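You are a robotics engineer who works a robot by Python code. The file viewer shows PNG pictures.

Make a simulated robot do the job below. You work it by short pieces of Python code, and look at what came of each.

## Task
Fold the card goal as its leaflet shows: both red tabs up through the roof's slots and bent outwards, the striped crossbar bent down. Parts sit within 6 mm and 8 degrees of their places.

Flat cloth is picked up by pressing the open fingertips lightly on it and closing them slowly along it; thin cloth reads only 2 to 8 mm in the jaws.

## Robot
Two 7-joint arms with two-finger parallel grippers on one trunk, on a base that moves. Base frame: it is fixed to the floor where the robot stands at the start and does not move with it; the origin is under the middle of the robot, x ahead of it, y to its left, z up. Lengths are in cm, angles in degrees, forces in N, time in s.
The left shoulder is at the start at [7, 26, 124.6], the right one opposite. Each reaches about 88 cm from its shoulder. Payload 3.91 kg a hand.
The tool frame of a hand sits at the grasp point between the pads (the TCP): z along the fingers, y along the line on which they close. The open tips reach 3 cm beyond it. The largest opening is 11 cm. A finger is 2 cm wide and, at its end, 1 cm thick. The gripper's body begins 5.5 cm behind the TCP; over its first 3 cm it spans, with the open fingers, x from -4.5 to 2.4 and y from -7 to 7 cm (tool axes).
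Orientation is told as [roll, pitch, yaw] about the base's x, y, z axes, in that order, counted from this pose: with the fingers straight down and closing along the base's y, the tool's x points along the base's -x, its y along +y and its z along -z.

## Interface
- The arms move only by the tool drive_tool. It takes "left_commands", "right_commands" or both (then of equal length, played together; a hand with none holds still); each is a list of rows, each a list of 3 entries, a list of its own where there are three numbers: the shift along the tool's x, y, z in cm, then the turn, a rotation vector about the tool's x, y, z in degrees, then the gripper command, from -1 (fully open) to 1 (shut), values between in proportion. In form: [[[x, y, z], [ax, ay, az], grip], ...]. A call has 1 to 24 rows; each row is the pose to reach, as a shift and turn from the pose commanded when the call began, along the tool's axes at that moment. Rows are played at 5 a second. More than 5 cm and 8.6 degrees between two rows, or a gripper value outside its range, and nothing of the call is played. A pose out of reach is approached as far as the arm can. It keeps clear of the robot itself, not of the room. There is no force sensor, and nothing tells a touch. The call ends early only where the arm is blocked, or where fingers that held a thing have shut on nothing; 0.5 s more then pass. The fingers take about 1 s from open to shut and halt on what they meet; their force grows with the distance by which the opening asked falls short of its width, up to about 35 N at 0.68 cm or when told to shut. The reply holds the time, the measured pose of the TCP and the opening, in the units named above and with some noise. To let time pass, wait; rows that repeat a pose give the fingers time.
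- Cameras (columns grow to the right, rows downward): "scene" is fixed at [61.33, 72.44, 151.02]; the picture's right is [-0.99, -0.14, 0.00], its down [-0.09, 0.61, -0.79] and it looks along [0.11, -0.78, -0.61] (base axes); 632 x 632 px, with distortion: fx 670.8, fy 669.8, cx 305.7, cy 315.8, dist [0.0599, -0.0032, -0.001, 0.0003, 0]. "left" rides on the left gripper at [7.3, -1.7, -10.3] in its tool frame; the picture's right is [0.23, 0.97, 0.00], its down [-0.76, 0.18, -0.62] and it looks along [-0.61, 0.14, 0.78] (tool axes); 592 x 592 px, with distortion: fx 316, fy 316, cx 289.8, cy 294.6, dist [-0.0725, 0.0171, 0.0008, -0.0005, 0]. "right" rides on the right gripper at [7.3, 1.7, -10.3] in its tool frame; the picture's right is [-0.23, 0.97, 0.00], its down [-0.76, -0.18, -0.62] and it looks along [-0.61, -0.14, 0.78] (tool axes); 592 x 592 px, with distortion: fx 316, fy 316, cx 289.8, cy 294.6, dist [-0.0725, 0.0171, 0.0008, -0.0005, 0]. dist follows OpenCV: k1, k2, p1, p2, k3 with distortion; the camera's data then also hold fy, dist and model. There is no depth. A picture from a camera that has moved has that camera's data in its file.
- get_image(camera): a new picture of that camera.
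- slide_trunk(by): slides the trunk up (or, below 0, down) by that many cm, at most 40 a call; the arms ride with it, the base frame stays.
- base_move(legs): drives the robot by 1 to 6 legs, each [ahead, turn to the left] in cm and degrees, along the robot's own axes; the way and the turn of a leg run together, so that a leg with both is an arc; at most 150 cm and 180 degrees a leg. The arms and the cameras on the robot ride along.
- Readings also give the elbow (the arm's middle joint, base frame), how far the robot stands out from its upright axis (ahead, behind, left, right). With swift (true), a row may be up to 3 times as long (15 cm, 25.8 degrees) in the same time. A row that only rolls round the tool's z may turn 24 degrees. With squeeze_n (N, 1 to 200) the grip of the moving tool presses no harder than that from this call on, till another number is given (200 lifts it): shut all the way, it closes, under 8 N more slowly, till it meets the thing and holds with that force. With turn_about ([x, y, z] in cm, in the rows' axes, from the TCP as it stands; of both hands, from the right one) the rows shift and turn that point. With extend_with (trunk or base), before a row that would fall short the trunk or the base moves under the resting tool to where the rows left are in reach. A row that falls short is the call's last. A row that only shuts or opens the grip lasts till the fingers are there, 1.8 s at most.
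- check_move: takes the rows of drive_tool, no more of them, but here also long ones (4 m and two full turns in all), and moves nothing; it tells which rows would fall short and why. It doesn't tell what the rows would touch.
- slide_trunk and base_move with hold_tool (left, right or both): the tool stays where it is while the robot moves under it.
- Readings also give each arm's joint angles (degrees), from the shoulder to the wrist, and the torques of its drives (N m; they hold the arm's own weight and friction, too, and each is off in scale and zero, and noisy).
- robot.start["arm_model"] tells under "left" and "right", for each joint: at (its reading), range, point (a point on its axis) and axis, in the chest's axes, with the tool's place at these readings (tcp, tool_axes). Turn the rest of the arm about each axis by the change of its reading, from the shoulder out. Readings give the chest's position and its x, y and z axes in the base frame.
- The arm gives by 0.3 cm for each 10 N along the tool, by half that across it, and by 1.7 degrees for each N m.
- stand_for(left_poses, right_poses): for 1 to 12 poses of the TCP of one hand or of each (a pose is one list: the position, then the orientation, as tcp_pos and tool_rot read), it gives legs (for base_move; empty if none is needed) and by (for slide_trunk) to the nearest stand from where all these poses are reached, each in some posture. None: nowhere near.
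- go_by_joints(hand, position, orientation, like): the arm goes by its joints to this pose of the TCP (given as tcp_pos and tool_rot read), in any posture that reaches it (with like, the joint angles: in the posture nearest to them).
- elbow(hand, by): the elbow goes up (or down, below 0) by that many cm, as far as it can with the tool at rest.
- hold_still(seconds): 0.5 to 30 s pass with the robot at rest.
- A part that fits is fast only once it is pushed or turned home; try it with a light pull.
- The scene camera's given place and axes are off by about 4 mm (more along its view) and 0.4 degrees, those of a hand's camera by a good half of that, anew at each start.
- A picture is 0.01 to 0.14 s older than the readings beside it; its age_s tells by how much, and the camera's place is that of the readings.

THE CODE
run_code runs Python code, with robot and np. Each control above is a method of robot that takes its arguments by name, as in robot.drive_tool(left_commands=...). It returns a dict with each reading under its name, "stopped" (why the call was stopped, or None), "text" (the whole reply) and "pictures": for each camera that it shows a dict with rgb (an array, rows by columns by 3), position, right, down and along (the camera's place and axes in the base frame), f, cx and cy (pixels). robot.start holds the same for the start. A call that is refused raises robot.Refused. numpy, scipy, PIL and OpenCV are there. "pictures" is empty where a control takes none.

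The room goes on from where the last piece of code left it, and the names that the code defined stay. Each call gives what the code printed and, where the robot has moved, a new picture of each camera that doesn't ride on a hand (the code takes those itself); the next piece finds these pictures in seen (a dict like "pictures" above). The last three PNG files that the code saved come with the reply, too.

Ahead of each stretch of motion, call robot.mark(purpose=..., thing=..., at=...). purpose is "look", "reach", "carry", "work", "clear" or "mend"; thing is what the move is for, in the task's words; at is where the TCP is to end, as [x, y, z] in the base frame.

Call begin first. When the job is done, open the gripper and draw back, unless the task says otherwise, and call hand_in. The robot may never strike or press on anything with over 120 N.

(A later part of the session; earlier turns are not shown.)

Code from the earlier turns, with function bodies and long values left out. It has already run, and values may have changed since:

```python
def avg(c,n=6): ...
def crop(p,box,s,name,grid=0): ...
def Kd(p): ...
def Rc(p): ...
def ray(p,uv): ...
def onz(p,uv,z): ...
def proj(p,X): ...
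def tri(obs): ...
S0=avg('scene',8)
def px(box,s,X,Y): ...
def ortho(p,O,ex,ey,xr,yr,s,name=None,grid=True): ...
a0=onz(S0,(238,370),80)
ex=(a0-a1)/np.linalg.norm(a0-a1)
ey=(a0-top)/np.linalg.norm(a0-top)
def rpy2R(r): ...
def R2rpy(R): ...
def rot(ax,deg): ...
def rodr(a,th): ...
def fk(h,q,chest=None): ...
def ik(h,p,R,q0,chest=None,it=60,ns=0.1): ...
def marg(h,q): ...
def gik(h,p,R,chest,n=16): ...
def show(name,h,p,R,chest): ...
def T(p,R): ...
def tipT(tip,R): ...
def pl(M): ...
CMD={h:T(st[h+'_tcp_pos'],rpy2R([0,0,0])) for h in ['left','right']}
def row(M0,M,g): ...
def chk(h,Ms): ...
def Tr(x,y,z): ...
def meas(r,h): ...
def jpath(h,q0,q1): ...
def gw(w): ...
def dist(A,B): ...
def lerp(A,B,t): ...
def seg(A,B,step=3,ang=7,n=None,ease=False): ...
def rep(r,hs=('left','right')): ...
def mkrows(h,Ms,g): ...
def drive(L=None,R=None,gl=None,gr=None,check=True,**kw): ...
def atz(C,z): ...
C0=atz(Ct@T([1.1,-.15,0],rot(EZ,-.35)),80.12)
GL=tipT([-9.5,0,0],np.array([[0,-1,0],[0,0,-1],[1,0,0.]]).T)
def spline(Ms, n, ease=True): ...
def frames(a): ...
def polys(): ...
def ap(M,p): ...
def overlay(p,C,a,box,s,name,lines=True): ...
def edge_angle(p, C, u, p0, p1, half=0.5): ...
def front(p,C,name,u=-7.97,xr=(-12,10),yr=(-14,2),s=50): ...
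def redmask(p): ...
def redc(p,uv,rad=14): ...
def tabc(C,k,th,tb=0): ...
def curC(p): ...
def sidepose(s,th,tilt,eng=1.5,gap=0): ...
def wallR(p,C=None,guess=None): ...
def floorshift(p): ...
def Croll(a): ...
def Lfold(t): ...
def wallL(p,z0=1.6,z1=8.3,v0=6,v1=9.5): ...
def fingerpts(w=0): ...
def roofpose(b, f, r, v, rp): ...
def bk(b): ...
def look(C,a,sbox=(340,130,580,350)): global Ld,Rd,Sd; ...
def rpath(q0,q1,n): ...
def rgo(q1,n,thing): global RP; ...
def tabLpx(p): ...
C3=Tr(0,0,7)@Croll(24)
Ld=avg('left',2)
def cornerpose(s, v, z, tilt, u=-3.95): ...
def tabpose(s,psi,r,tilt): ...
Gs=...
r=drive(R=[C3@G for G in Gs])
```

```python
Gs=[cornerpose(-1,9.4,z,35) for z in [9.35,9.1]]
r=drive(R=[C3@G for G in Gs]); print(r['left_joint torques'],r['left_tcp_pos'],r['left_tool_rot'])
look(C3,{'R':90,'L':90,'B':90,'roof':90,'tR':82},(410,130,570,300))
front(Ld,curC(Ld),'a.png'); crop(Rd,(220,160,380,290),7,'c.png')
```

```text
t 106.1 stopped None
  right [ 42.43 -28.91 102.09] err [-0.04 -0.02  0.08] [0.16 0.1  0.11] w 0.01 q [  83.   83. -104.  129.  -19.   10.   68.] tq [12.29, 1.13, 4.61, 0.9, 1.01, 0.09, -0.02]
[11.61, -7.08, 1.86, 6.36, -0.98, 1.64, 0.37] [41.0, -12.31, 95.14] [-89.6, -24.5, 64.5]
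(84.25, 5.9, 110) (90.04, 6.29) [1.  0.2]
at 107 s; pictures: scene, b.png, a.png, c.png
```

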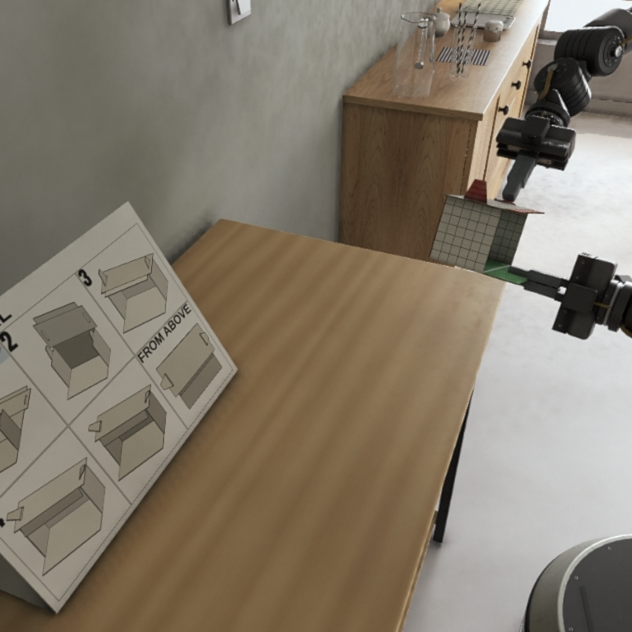

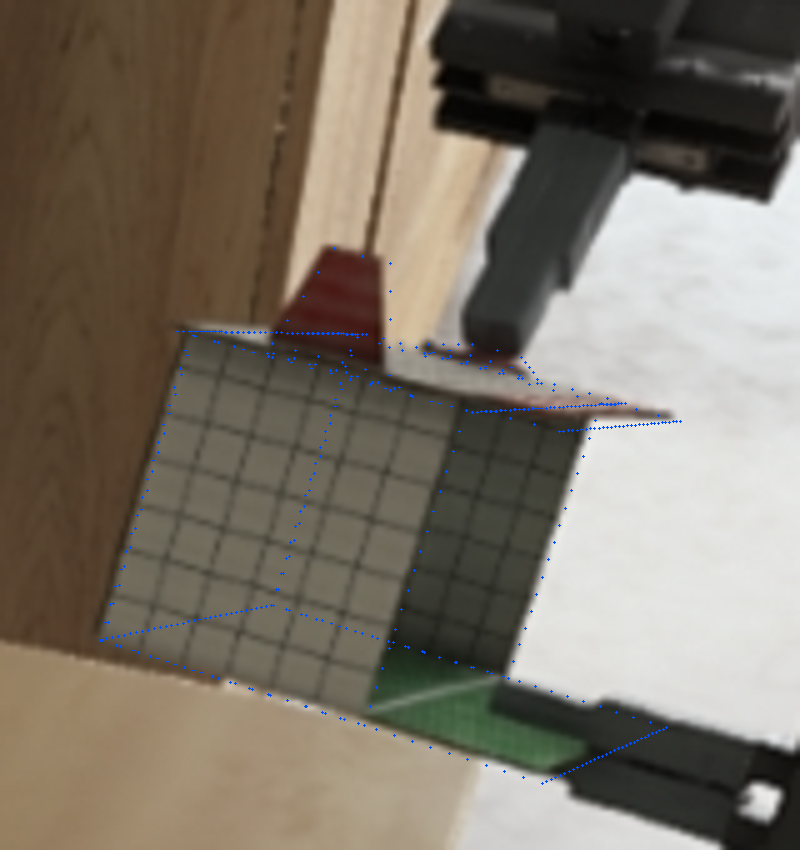

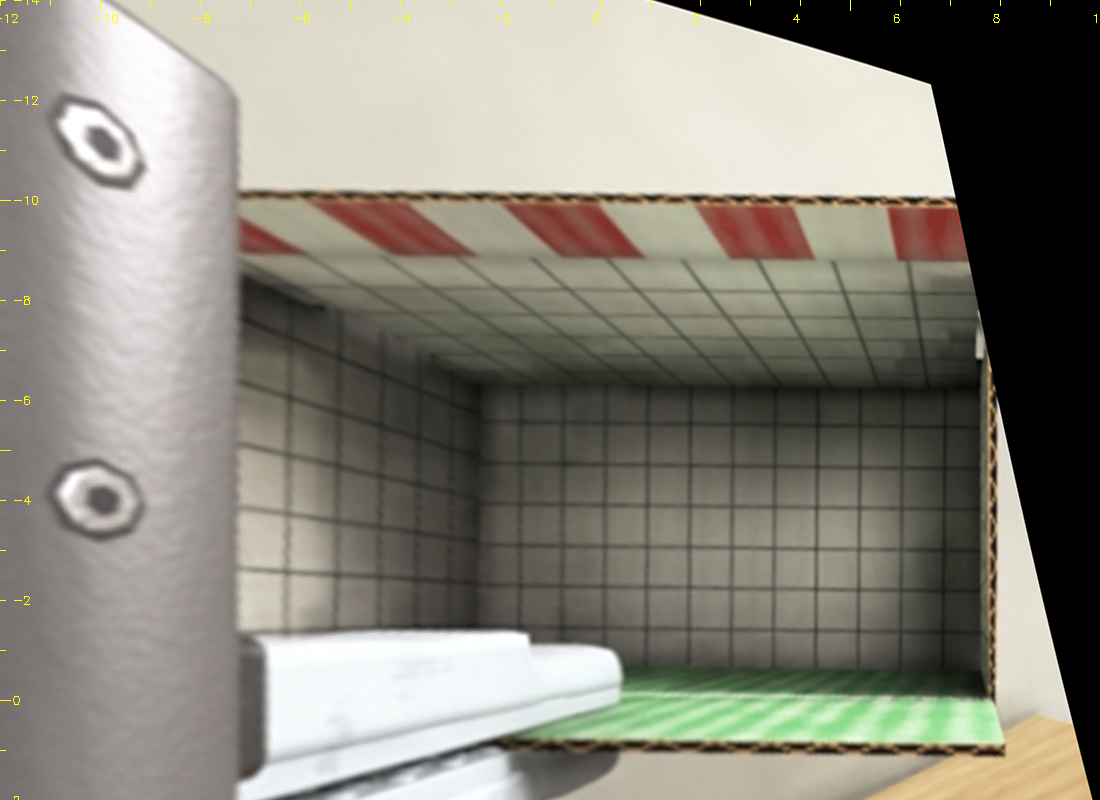

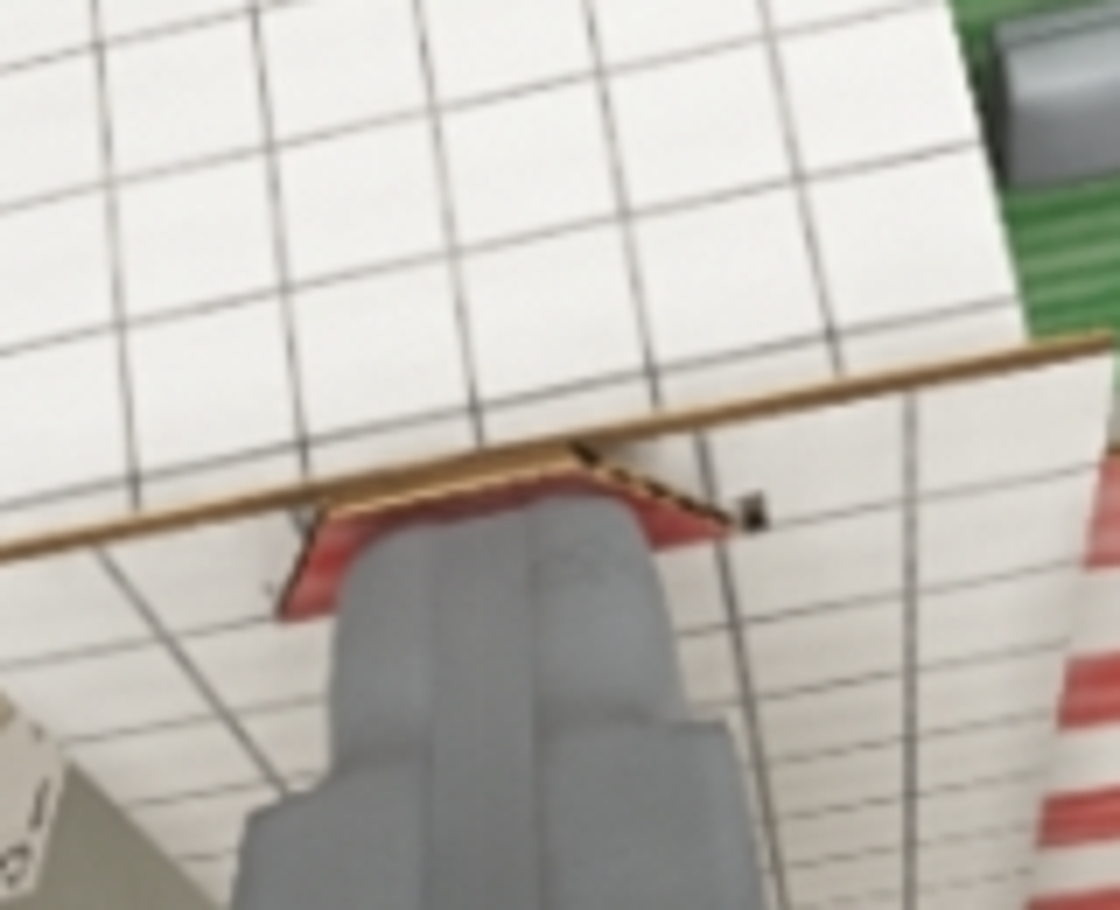

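```python
r=drive(R=[C3@cornerpose(-1,9.4,z,35) for z in [8.9,8.7]]); print(r['left_joint torques'],r['left_tcp_pos'],r['left_tool_rot'])
Rp_=avg('right',1); Lp_=avg('left',1); print(floorshift(Lp_)); crop(Rp_,(220,160,380,290),7,'p.png')
robot.mark(purpose='clear',thing='right red tab',at=pl(C3@cornerpose(-1,8.9,10.3,35))[:3])
r=drive(R=[C3@cornerpose(-1,v,z,35) for v,z in [(9.4,9.1),(9.35,9.5),(9.15,9.95),(8.9,10.3)]]); print(r['left_joint torques'],r['left_tcp_pos'],r['left_tool_rot'])
Ld=avg('left',2);Rd=avg('right',2);print(floorshift(Ld))
front(Ld,curC(Ld),'a.png'); crop(Rd,(220,160,380,290),7,'c.png')
```

```text
t 107.2 stopped None
  right [ 42.62 -28.83 101.82] err [ 0.08 -0.09  0.17] [ 0.13  0.05 -0.08] w 0.01 q [  83.   83. -104.  128.  -19.   10.   67.] tq [11.62, 1.13, 4.2, 1.21, 0.85, 0.23, -0.05]
[12.06, -8.66, 1.74, 6.79, -1.39, 1.77, 0.37] [41.01, -12.27, 95.08] [-89.4, -24.7, 64.7]
[1.24 0.4 ]
t 108.4 stopped None
  right [ 42.43 -28.94 103.28] err [-0.03 -0.03 -0.03] [0.09 0.19 0.09] w 0.01 q [  84.   83. -103.  130.  -21.   10.   69.] tq [14.4, 1.87, 5.73, 0.11, 1.12, 0.39, -0.01]
[10.61, -6.22, 2.12, 5.23, -0.56, 1.14, 0.13] [40.82, -12.31, 95.12] [-90.0, -24.0, 64.6]
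[0.14 0.12]
at 108 s; pictures: scene, p.png, a.png, c.png
```

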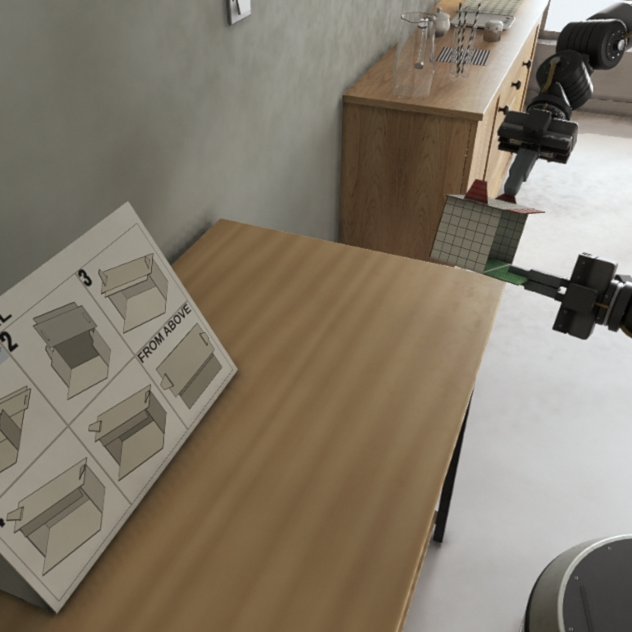

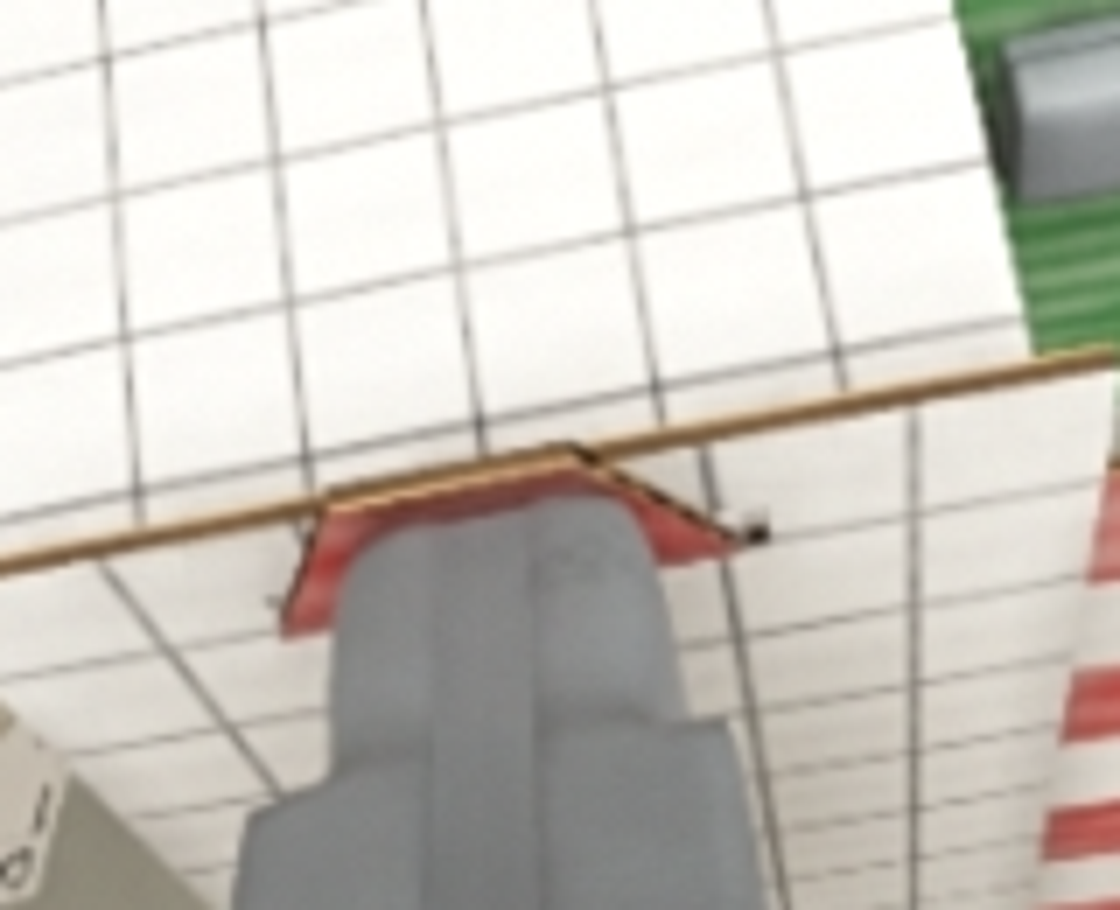

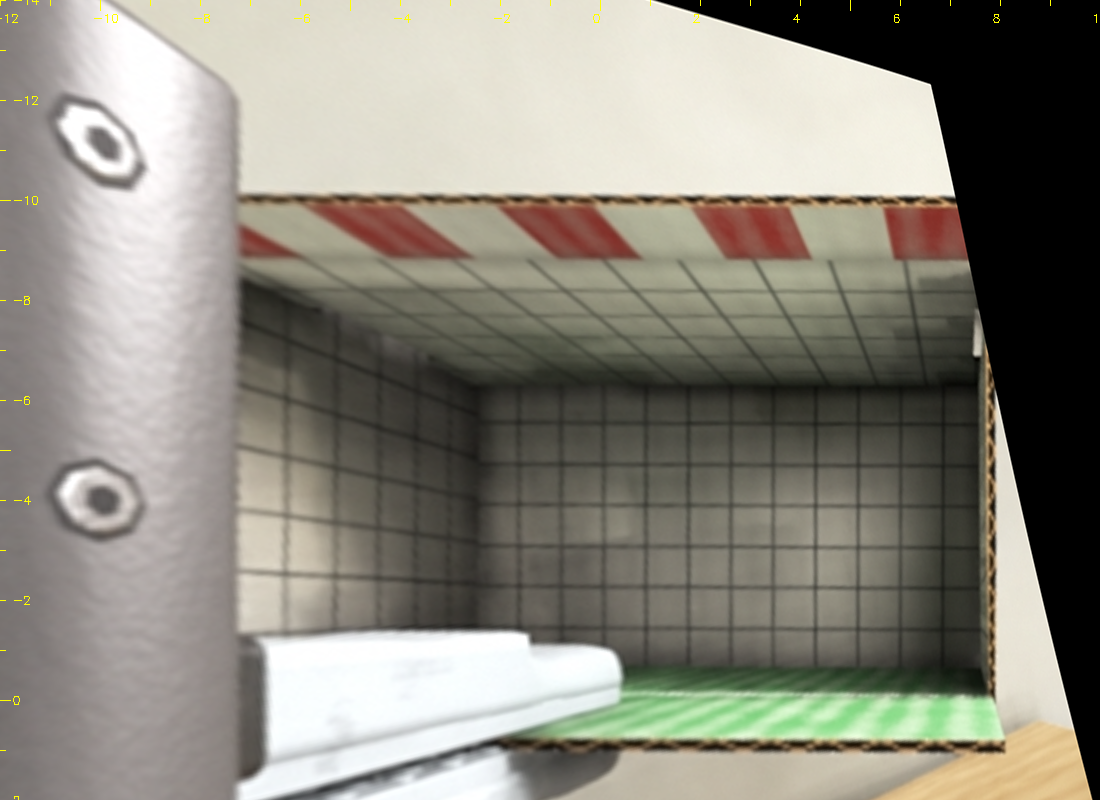

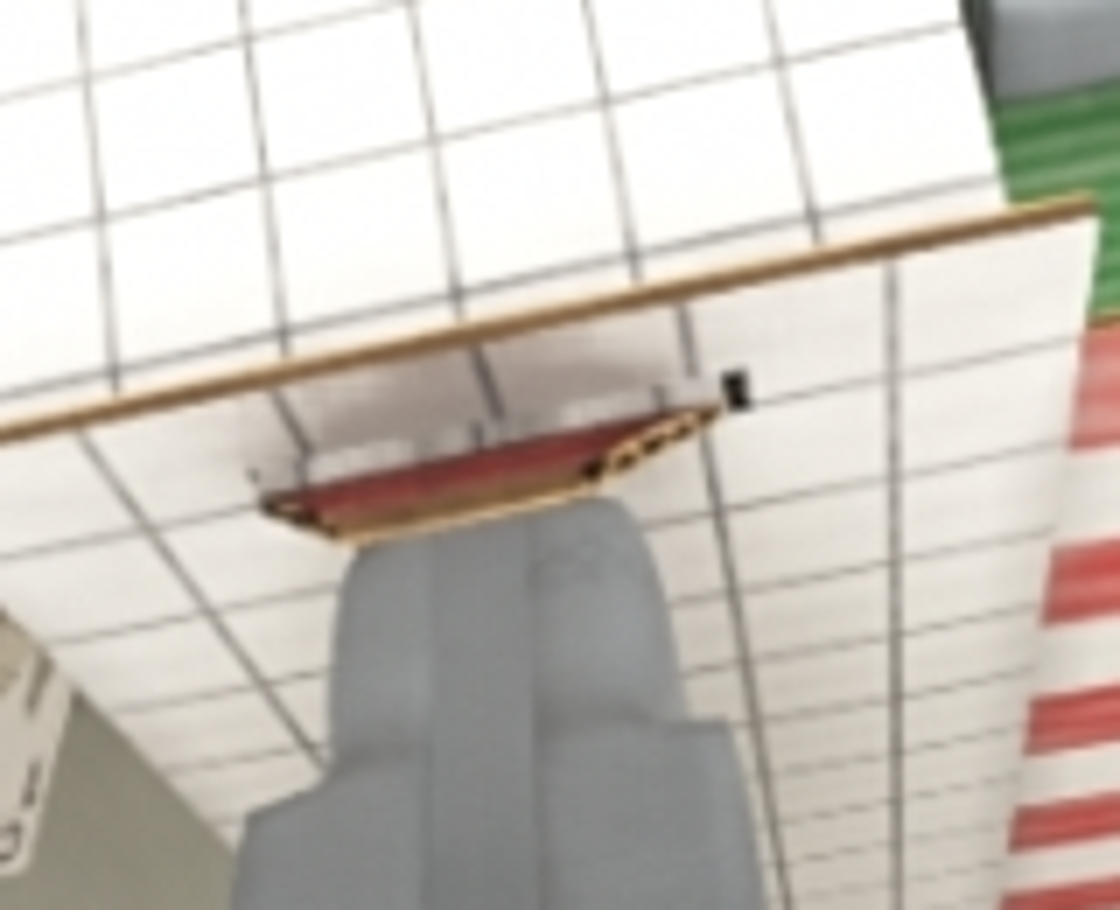

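```python
def lpose(psi,r,tilt,u=-3.95):
    # fingers point to the left and down; the leading tip corner at radius r on the left tab
    R=rpy2R([0,-tilt,90]); a=np.radians(psi); d=np.array([0,np.sin(a),np.cos(a)]); n=np.array([0,-np.cos(a),np.sin(a)])
    c0=R@np.array([-1,0,3.]); c1=R@np.array([1,0,3.]); e=max(0,-(c1-c0)@n)
    return T(np.array([u,8.12,9.3])+r*d+(.08+e)*n-c0,R)
c=np.linalg.inv(C3)@CMD['right']
Gs=spline([c,Tr(0,.8,2)@c,Tr(0,-1.2,.3)@lpose(0,2.3,18)],18)
tt=np.clip((np.arange(1,19)-3)/15,0,1); Cs=[lerp(C3,Tr(0,0,.6)@C0,.3*t+.7*(3*t*t-2*t**3)) for t in tt]+[Tr(0,0,.2)@C0,C0]; Gs+=[Gs[-1]]*2
print([round(ap(C,[0,-8,0])[2],1) for C in Cs])
robot.mark(purpose='carry',thing='card goal',at=pl(C0@GL)[:3])
r=drive(L=[C@GL for C in Cs],R=[C@G for C,G in zip(Cs,Gs)])
AS={'R':90,'L':90,'B':90,'roof':90,'tR':45}
look(C0,AS,(400,240,540,390))
front(Ld,curC(Ld),'a.png'); overlay(Sd,C0,AS,(410,240,530,380),8,'b.png')
```

```text
[np.float64(91.9), np.float64(91.9), np.float64(91.9), np.float64(91.5), np.float64(91.0), np.float64(90.4), np.float64(89.6), np.float64(88.7), np.float64(87.7), np.float64(86.8), np.float64(85.8), np.float64(84.8), np.float64(83.8), np.float64(83.0), np.float64(82.2), np.float64(81.5), np.float64(81.0), np.float64(80.7), np.float64(80.3), np.float64(80.1)]
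t 112.8 stopped None
  left [ 40.92 -12.34  80.13] err [ 0.04 -0.08  0.01] [ 0.09 -0.04 -0.15] w 0.08 q [ 10.  -3. -85.  75.  58.  -2. 105.] tq [8.67, -6.32, 1.25, 4.95, 0.57, 0.72, -0.01]
  right [ 50.78 -11.32  94.46] err [ 0.05  0.12 -0.1 ] [-0.18  0.09  0.05] w 0.01 q [  95.   27. -108.  110.  -56.   -6.  106.] tq [31.67, -0.04, 5.79, -0.29, 0.56, -0.26, -0.03]
(97.1, 8.5, 79) (89.43, 6.29) [-0.14 -0.09]
at 113 s; pictures: scene, c.png, a.png, b.png
```

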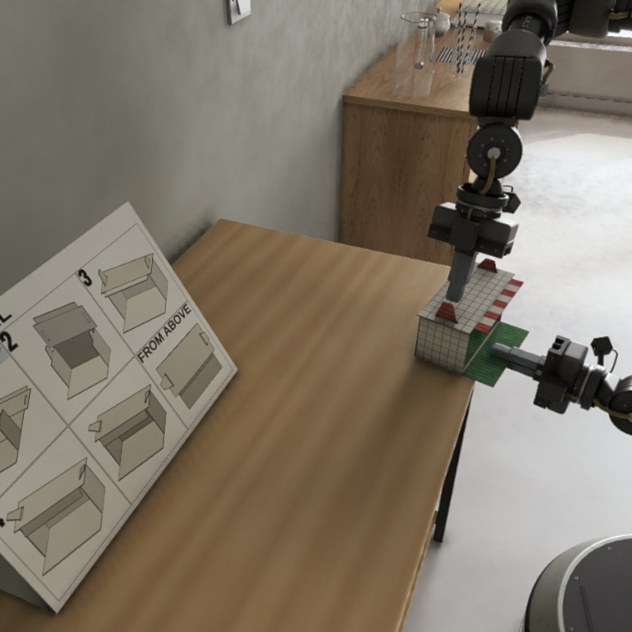

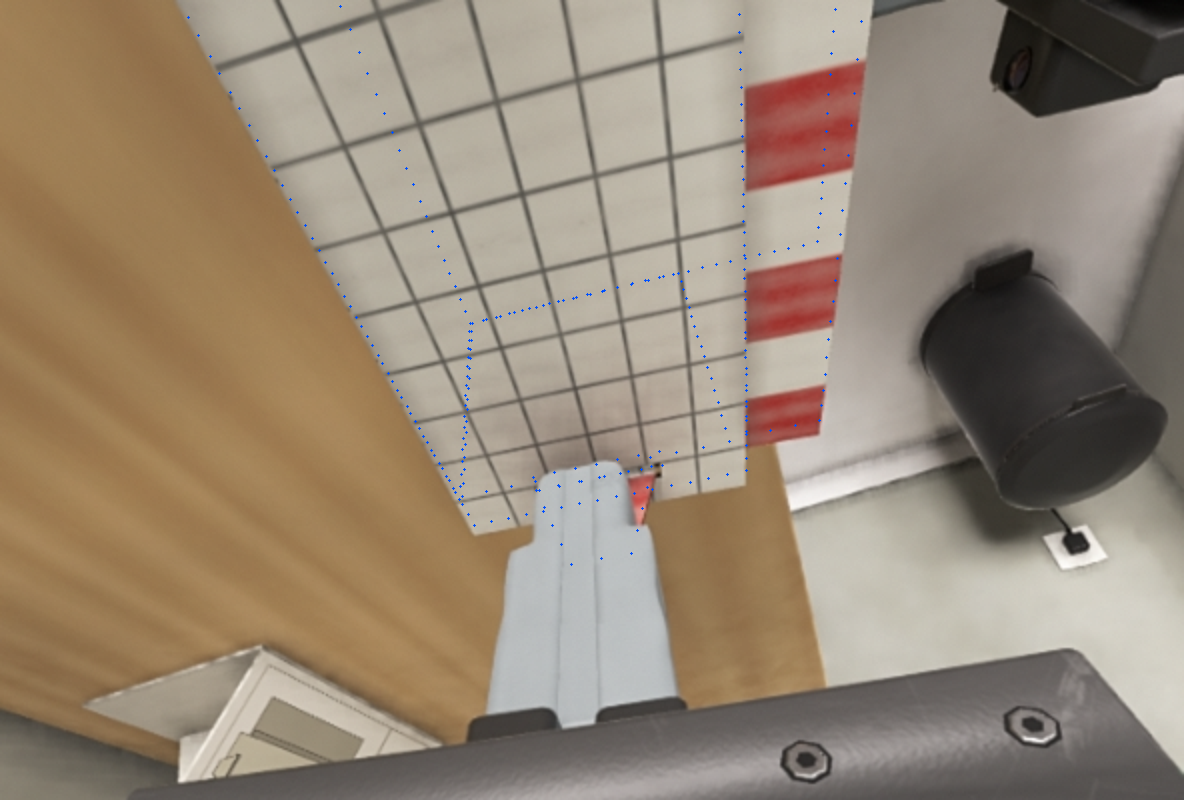

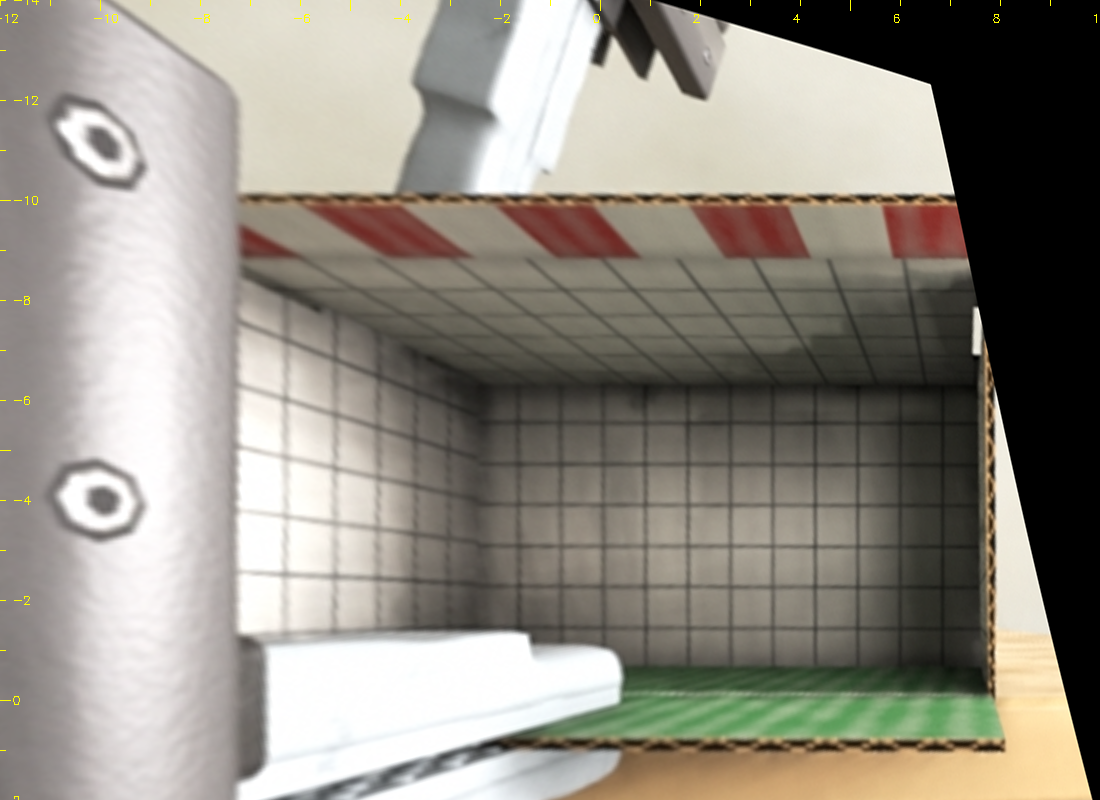

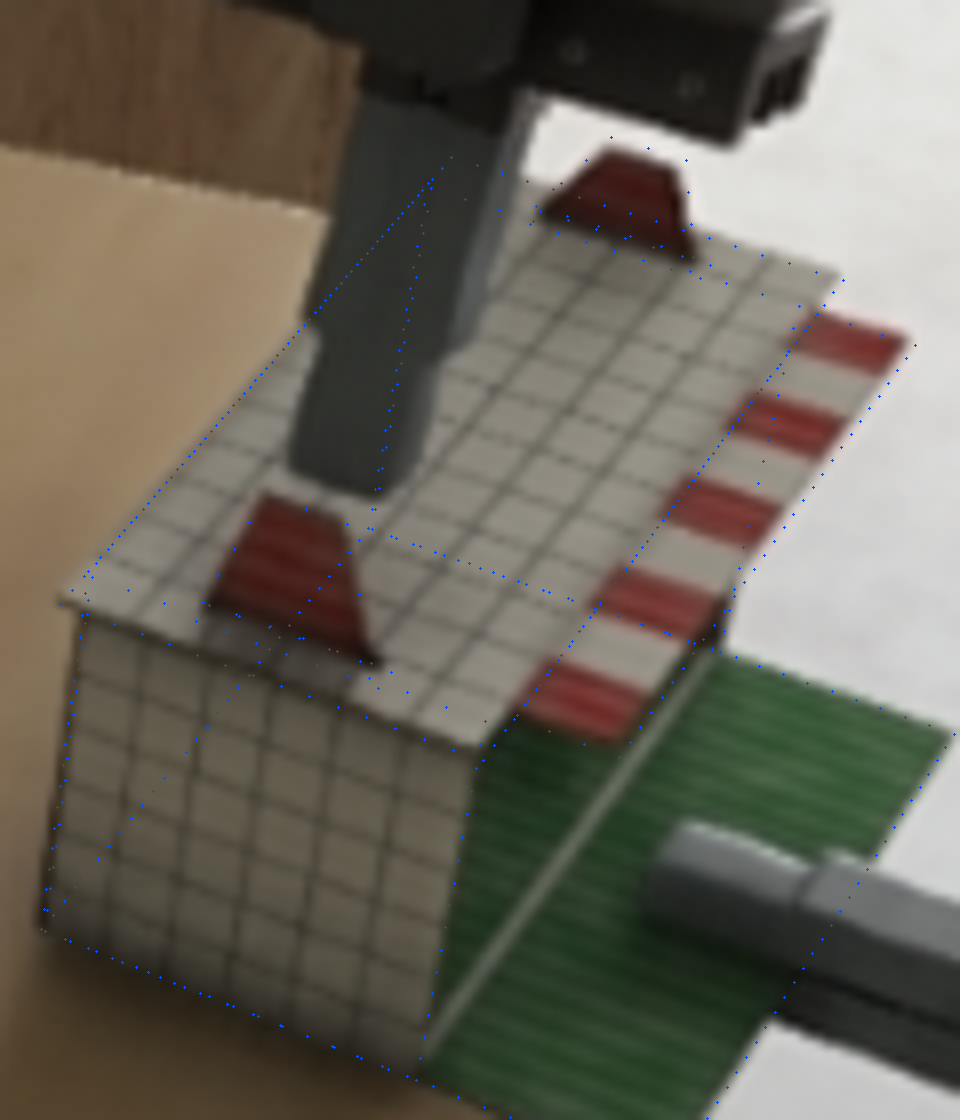

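```python
Gs=[lpose(p,r_,18,-3.85) for p,r_ in [(-8,2.3),(8,2.3),(25,2.3),(42,2.3),(56,2.6),(66,3.2),(76,3.6),(88,3.6),(98,3.6),(102,3.6)]]
robot.mark(purpose='work',thing='left red tab',at=pl(C0@Gs[-1])[:3]); r=drive(R=[C0@G for G in Gs]); print(r['left_joint torques'],r['left_tcp_pos'],r['left_tool_rot'])
Sd=avg('scene',2);Rd=avg('right',1)
AS['tL']=95
overlay(Sd,C0,AS,(410,270,490,350),12,'b.png'); crop(Rd,(220,160,380,290),7,'c.png')
```

```text
t 115.1 stopped None
  right [52.98 -6.97 92.55] err [ 0.   -0.03  0.28] [-0.04 -0.09  0.02] w 0.01 q [  92.   20. -108.  100.  -55.   -6.  105.] tq [29.05, -1.03, 5.04, -0.66, 0.46, -0.11, -0.06]
[8.05, -6.61, 0.55, 5.25, 0.09, 0.67, -0.08] [40.91, -12.31, 80.13] [-90.0, -0.1, 64.6]
at 115 s; pictures: scene, b.png, c.png
```

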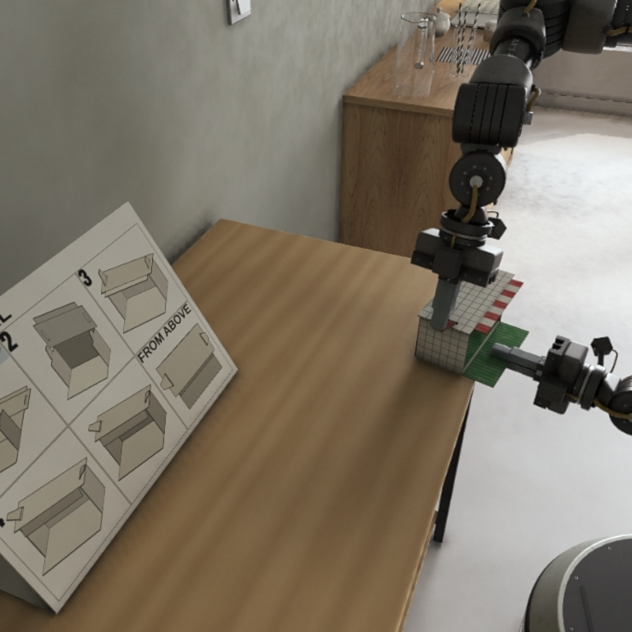

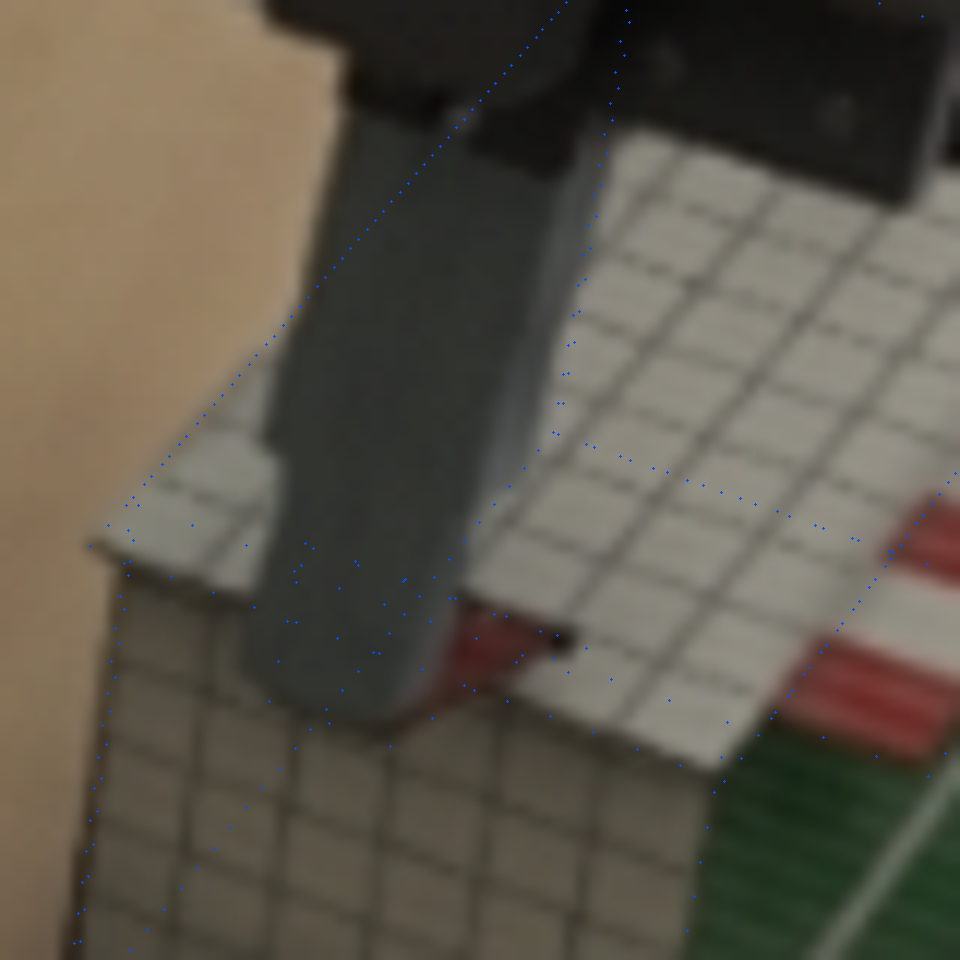

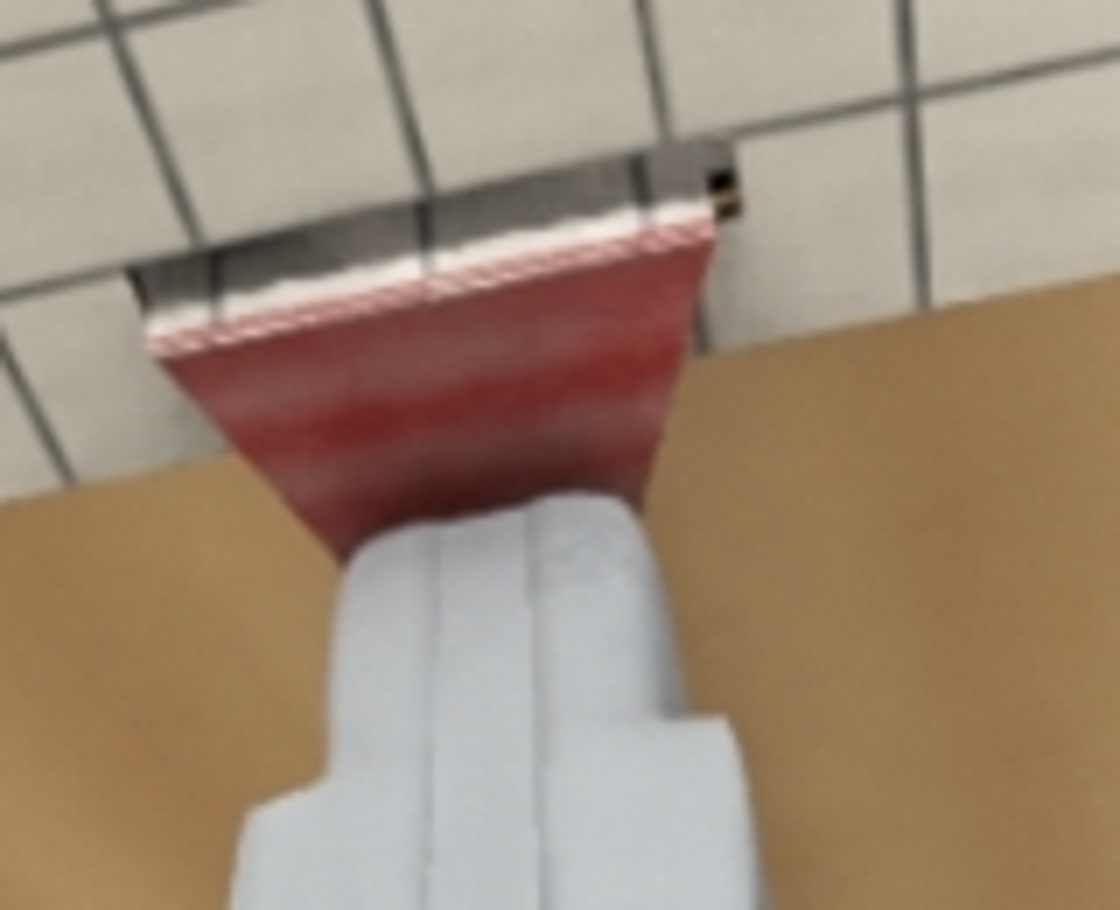

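```python
r=robot.hold_still(seconds=10); rep(r,['right'])
c=np.linalg.inv(C0)@CMD['right']
Gs=[Tr(0,v,z)@c for v,z in [(0,.5),(-.3,1.3),(-1.2,2.4),(-2.6,3.2)]]
robot.mark(purpose='clear',thing='left red tab',at=pl(C0@Gs[-1])[:3]); r=drive(R=[C0@G for G in Gs])
Sd=avg('scene',5);Rd=avg('right',2)
AS['tL']=50
overlay(Sd,C0,AS,(410,270,490,350),12,'b.png'); overlay(Rd,C0,AS,(200,120,400,290),6,'c.png')
```

```text
t 125.1 stopped None
  right [52.97 -6.96 92.52] err [-0.01 -0.02  0.25] [-0.    0.    0.05] w 0.01 q [  92.   20. -108.  100.  -55.   -6.  105.] tq [29.82, -0.38, 5.22, -0.68, 0.4, -0.16, -0.06]
t 126.3 stopped None
  right [51.83 -9.37 95.44] err [-0.03 -0.08 -0.03] [0.   0.   0.05] w 0.01 q [  96.   24. -108.  106.  -57.   -4.  107.] tq [32.85, 0.17, 5.8, -1.1, 0.5, -0.08, -0.09]
at 126 s; pictures: scene, b.png, c.png
```

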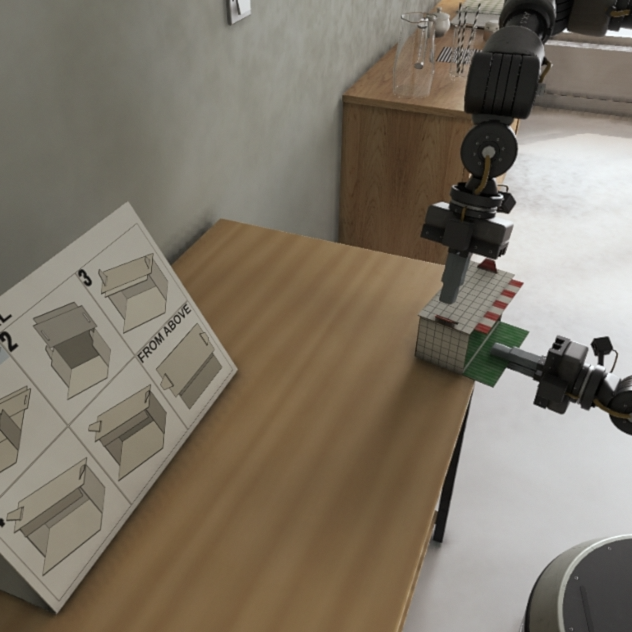

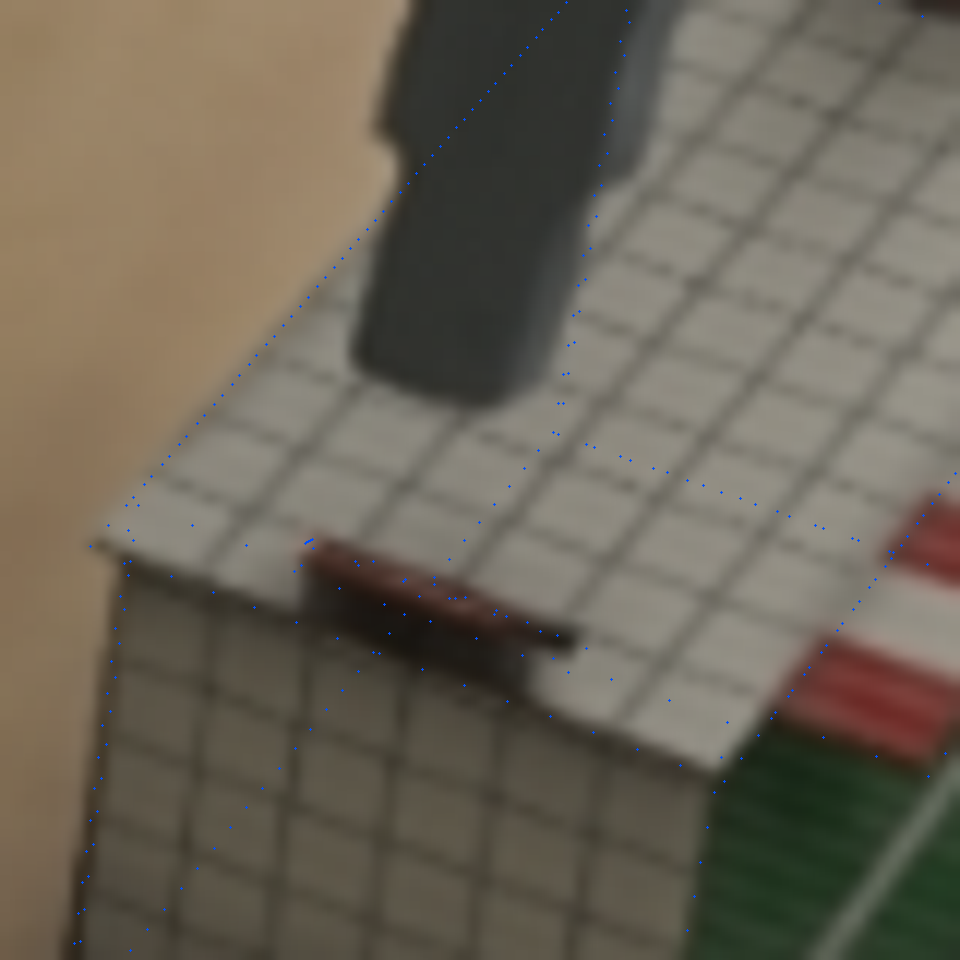

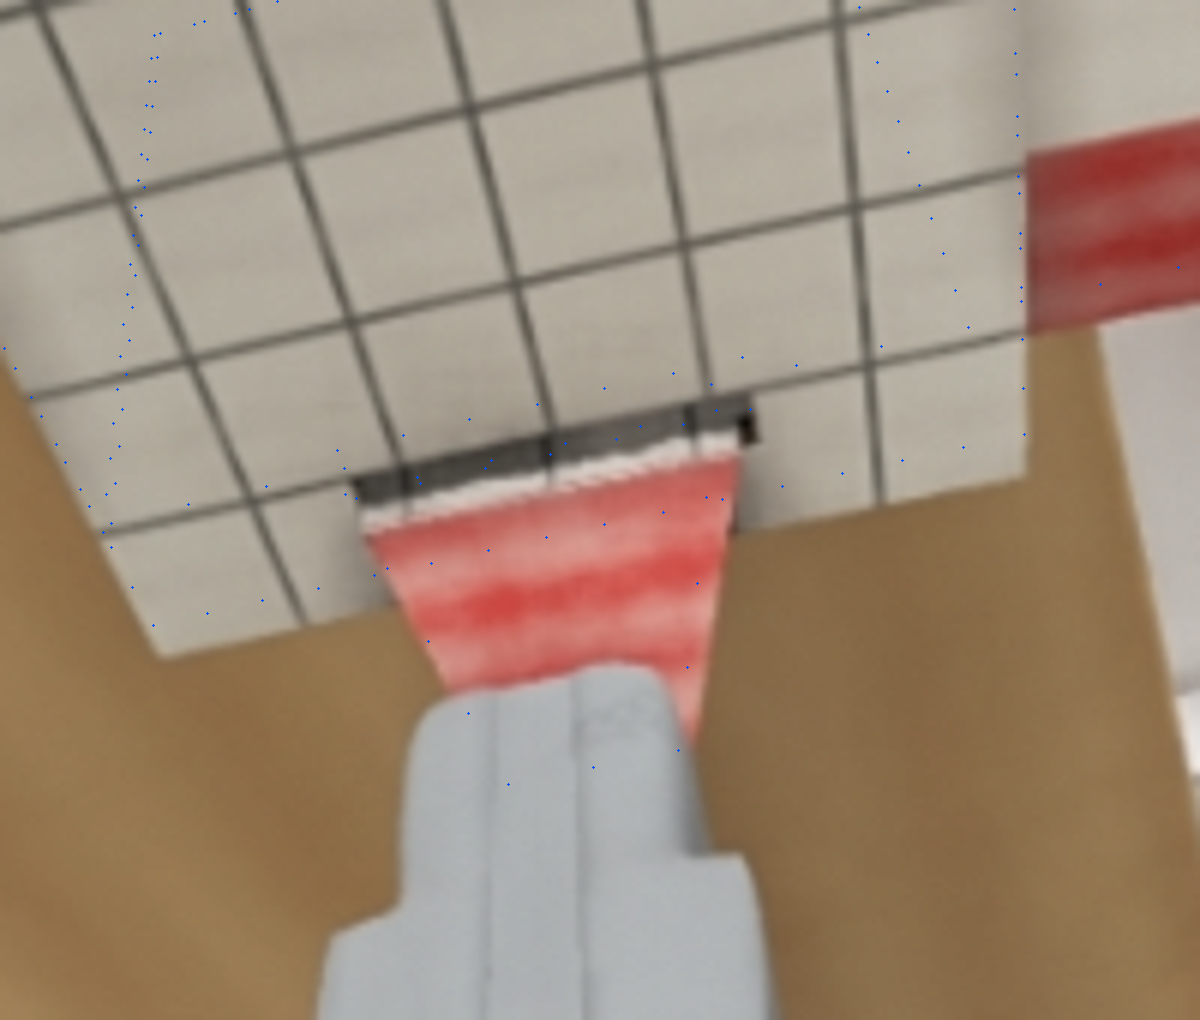

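```python
c=np.linalg.inv(C0)@CMD['right']; GR=cornerpose(-1,8.9,11.6,30)
robot.mark(purpose='reach',thing='right red tab',at=pl(C0@GR)[:3]); r=drive(R=[C0@G for G in seg(c,GR,n=9,ease=True)])
Sd=avg('scene',5);Rt1=avg('right',2)
overlay(Sd,C0,AS,(410,240,530,380),8,'b.png'); crop(Rt1,(200,110,400,260),6,'c.png'); print(ap(np.linalg.inv(C0),Rt1['position']))
```

```text
t 128.4 stopped None
  right [ 44.5  -24.48  94.79] err [-0.03  0.06 -0.03] [0.13 0.04 0.  ] w 0.01 q [  91.   59. -108.  127.  -45.   -9.   86.] tq [22.58, -0.6, 5.28, 0.13, 0.73, 0.13, -0.1]
[ -5.68 -21.08  20.03]
at 128 s; pictures: scene, b.png, c.png
```

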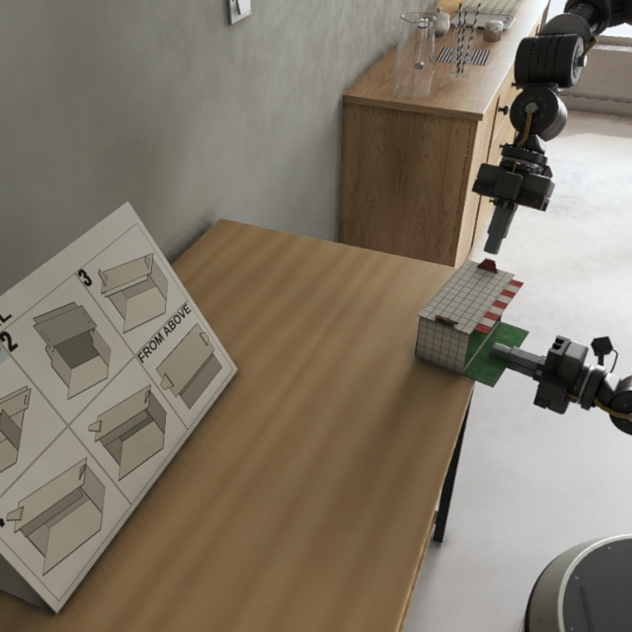

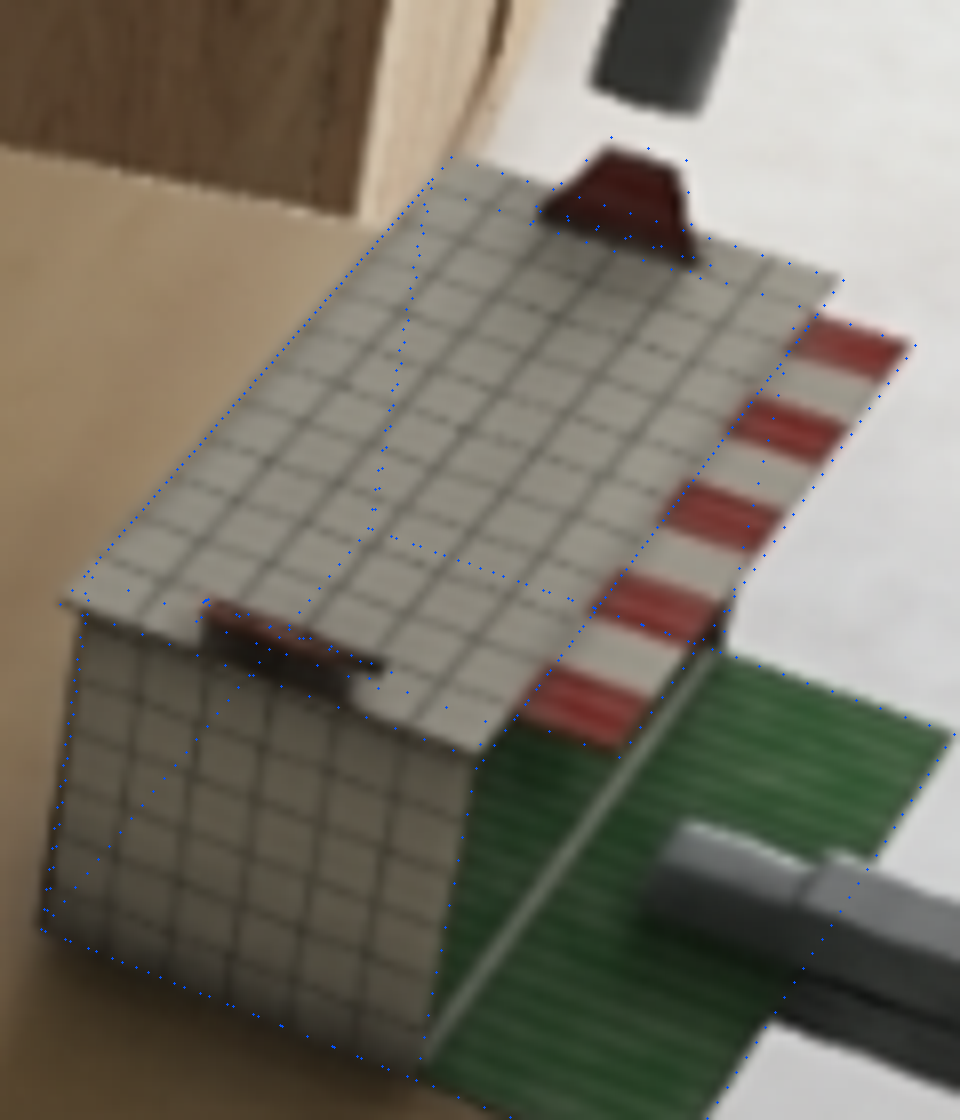

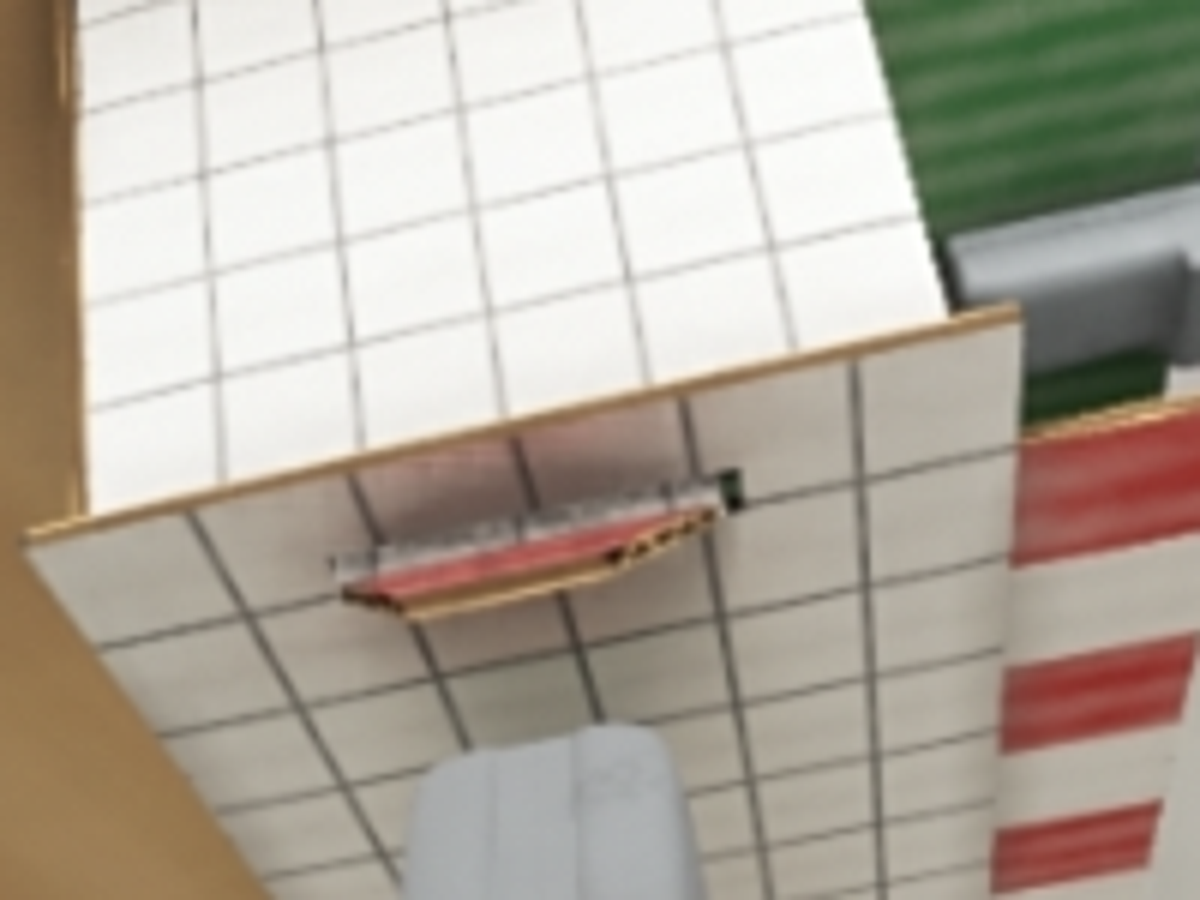

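```python
Gs=[cornerpose(-1,v,z,t) for v,z,t in [(8.9,10.9,28),(9.0,10.3,25),(9.3,9.85,22),(9.45,9.4,20),(9.45,9.05,20),(9.4,8.8,20)]]
robot.mark(purpose='work',thing='right red tab',at=pl(C0@Gs[-1])[:3]); r=drive(R=[C0@G for G in Gs]); print(r['left_joint torques'])
Rd=avg('right',1); crop(Rd,(220,160,380,290),7,'a.png')
r=robot.hold_still(seconds=10); rep(r,['right'])
robot.mark(purpose='clear',thing='right red tab',at=pl(C0@GR)[:3])
r=drive(R=[C0@cornerpose(-1,v,z,t) for v,z,t in [(9.4,9.4,20),(9.2,10.1,23),(8.95,10.9,27),(8.9,11.6,30)]])
Rt2=avg('right',2); crop(Rt2,(200,110,400,260),6,'c.png'); print(ap(np.linalg.inv(C0),Rt2['position']))
```

```text
t 129.8 stopped None
  right [ 44.5  -24.62  92.46] err [-0.05 -0.13  0.38] [ 0.05 -0.13  0.02] w 0.01 q [  93.   51. -112.  124.  -52.  -11.   93.] tq [18.75, -1.73, 3.99, -0.05, 0.36, -0.02, 0.01]
[8.11, -6.87, 1.01, 5.27, 0.59, 1.04, 0.03]
t 139.9 stopped None
  right [ 44.47 -24.43  92.44] err [-0.08  0.06  0.36] [ 0.05 -0.13  0.02] w 0.01 q [  93.   51. -112.  124.  -52.  -11.   93.] tq [19.94, -0.74, 3.53, -0.06, 0.2, -0.06, -0.04]
t 141.1 stopped None
  right [ 44.34 -24.63  94.83] err [-0.19 -0.09  0.01] [-0.04 -0.08 -0.  ] w 0.01 q [  92.   59. -109.  127.  -45.  -10.   87.] tq [21.49, -0.47, 5.76, 0.35, 0.83, -0.18, -0.04]
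[ -5.83 -21.08  20.06]
at 141 s; pictures: scene, a.png, c.png
```

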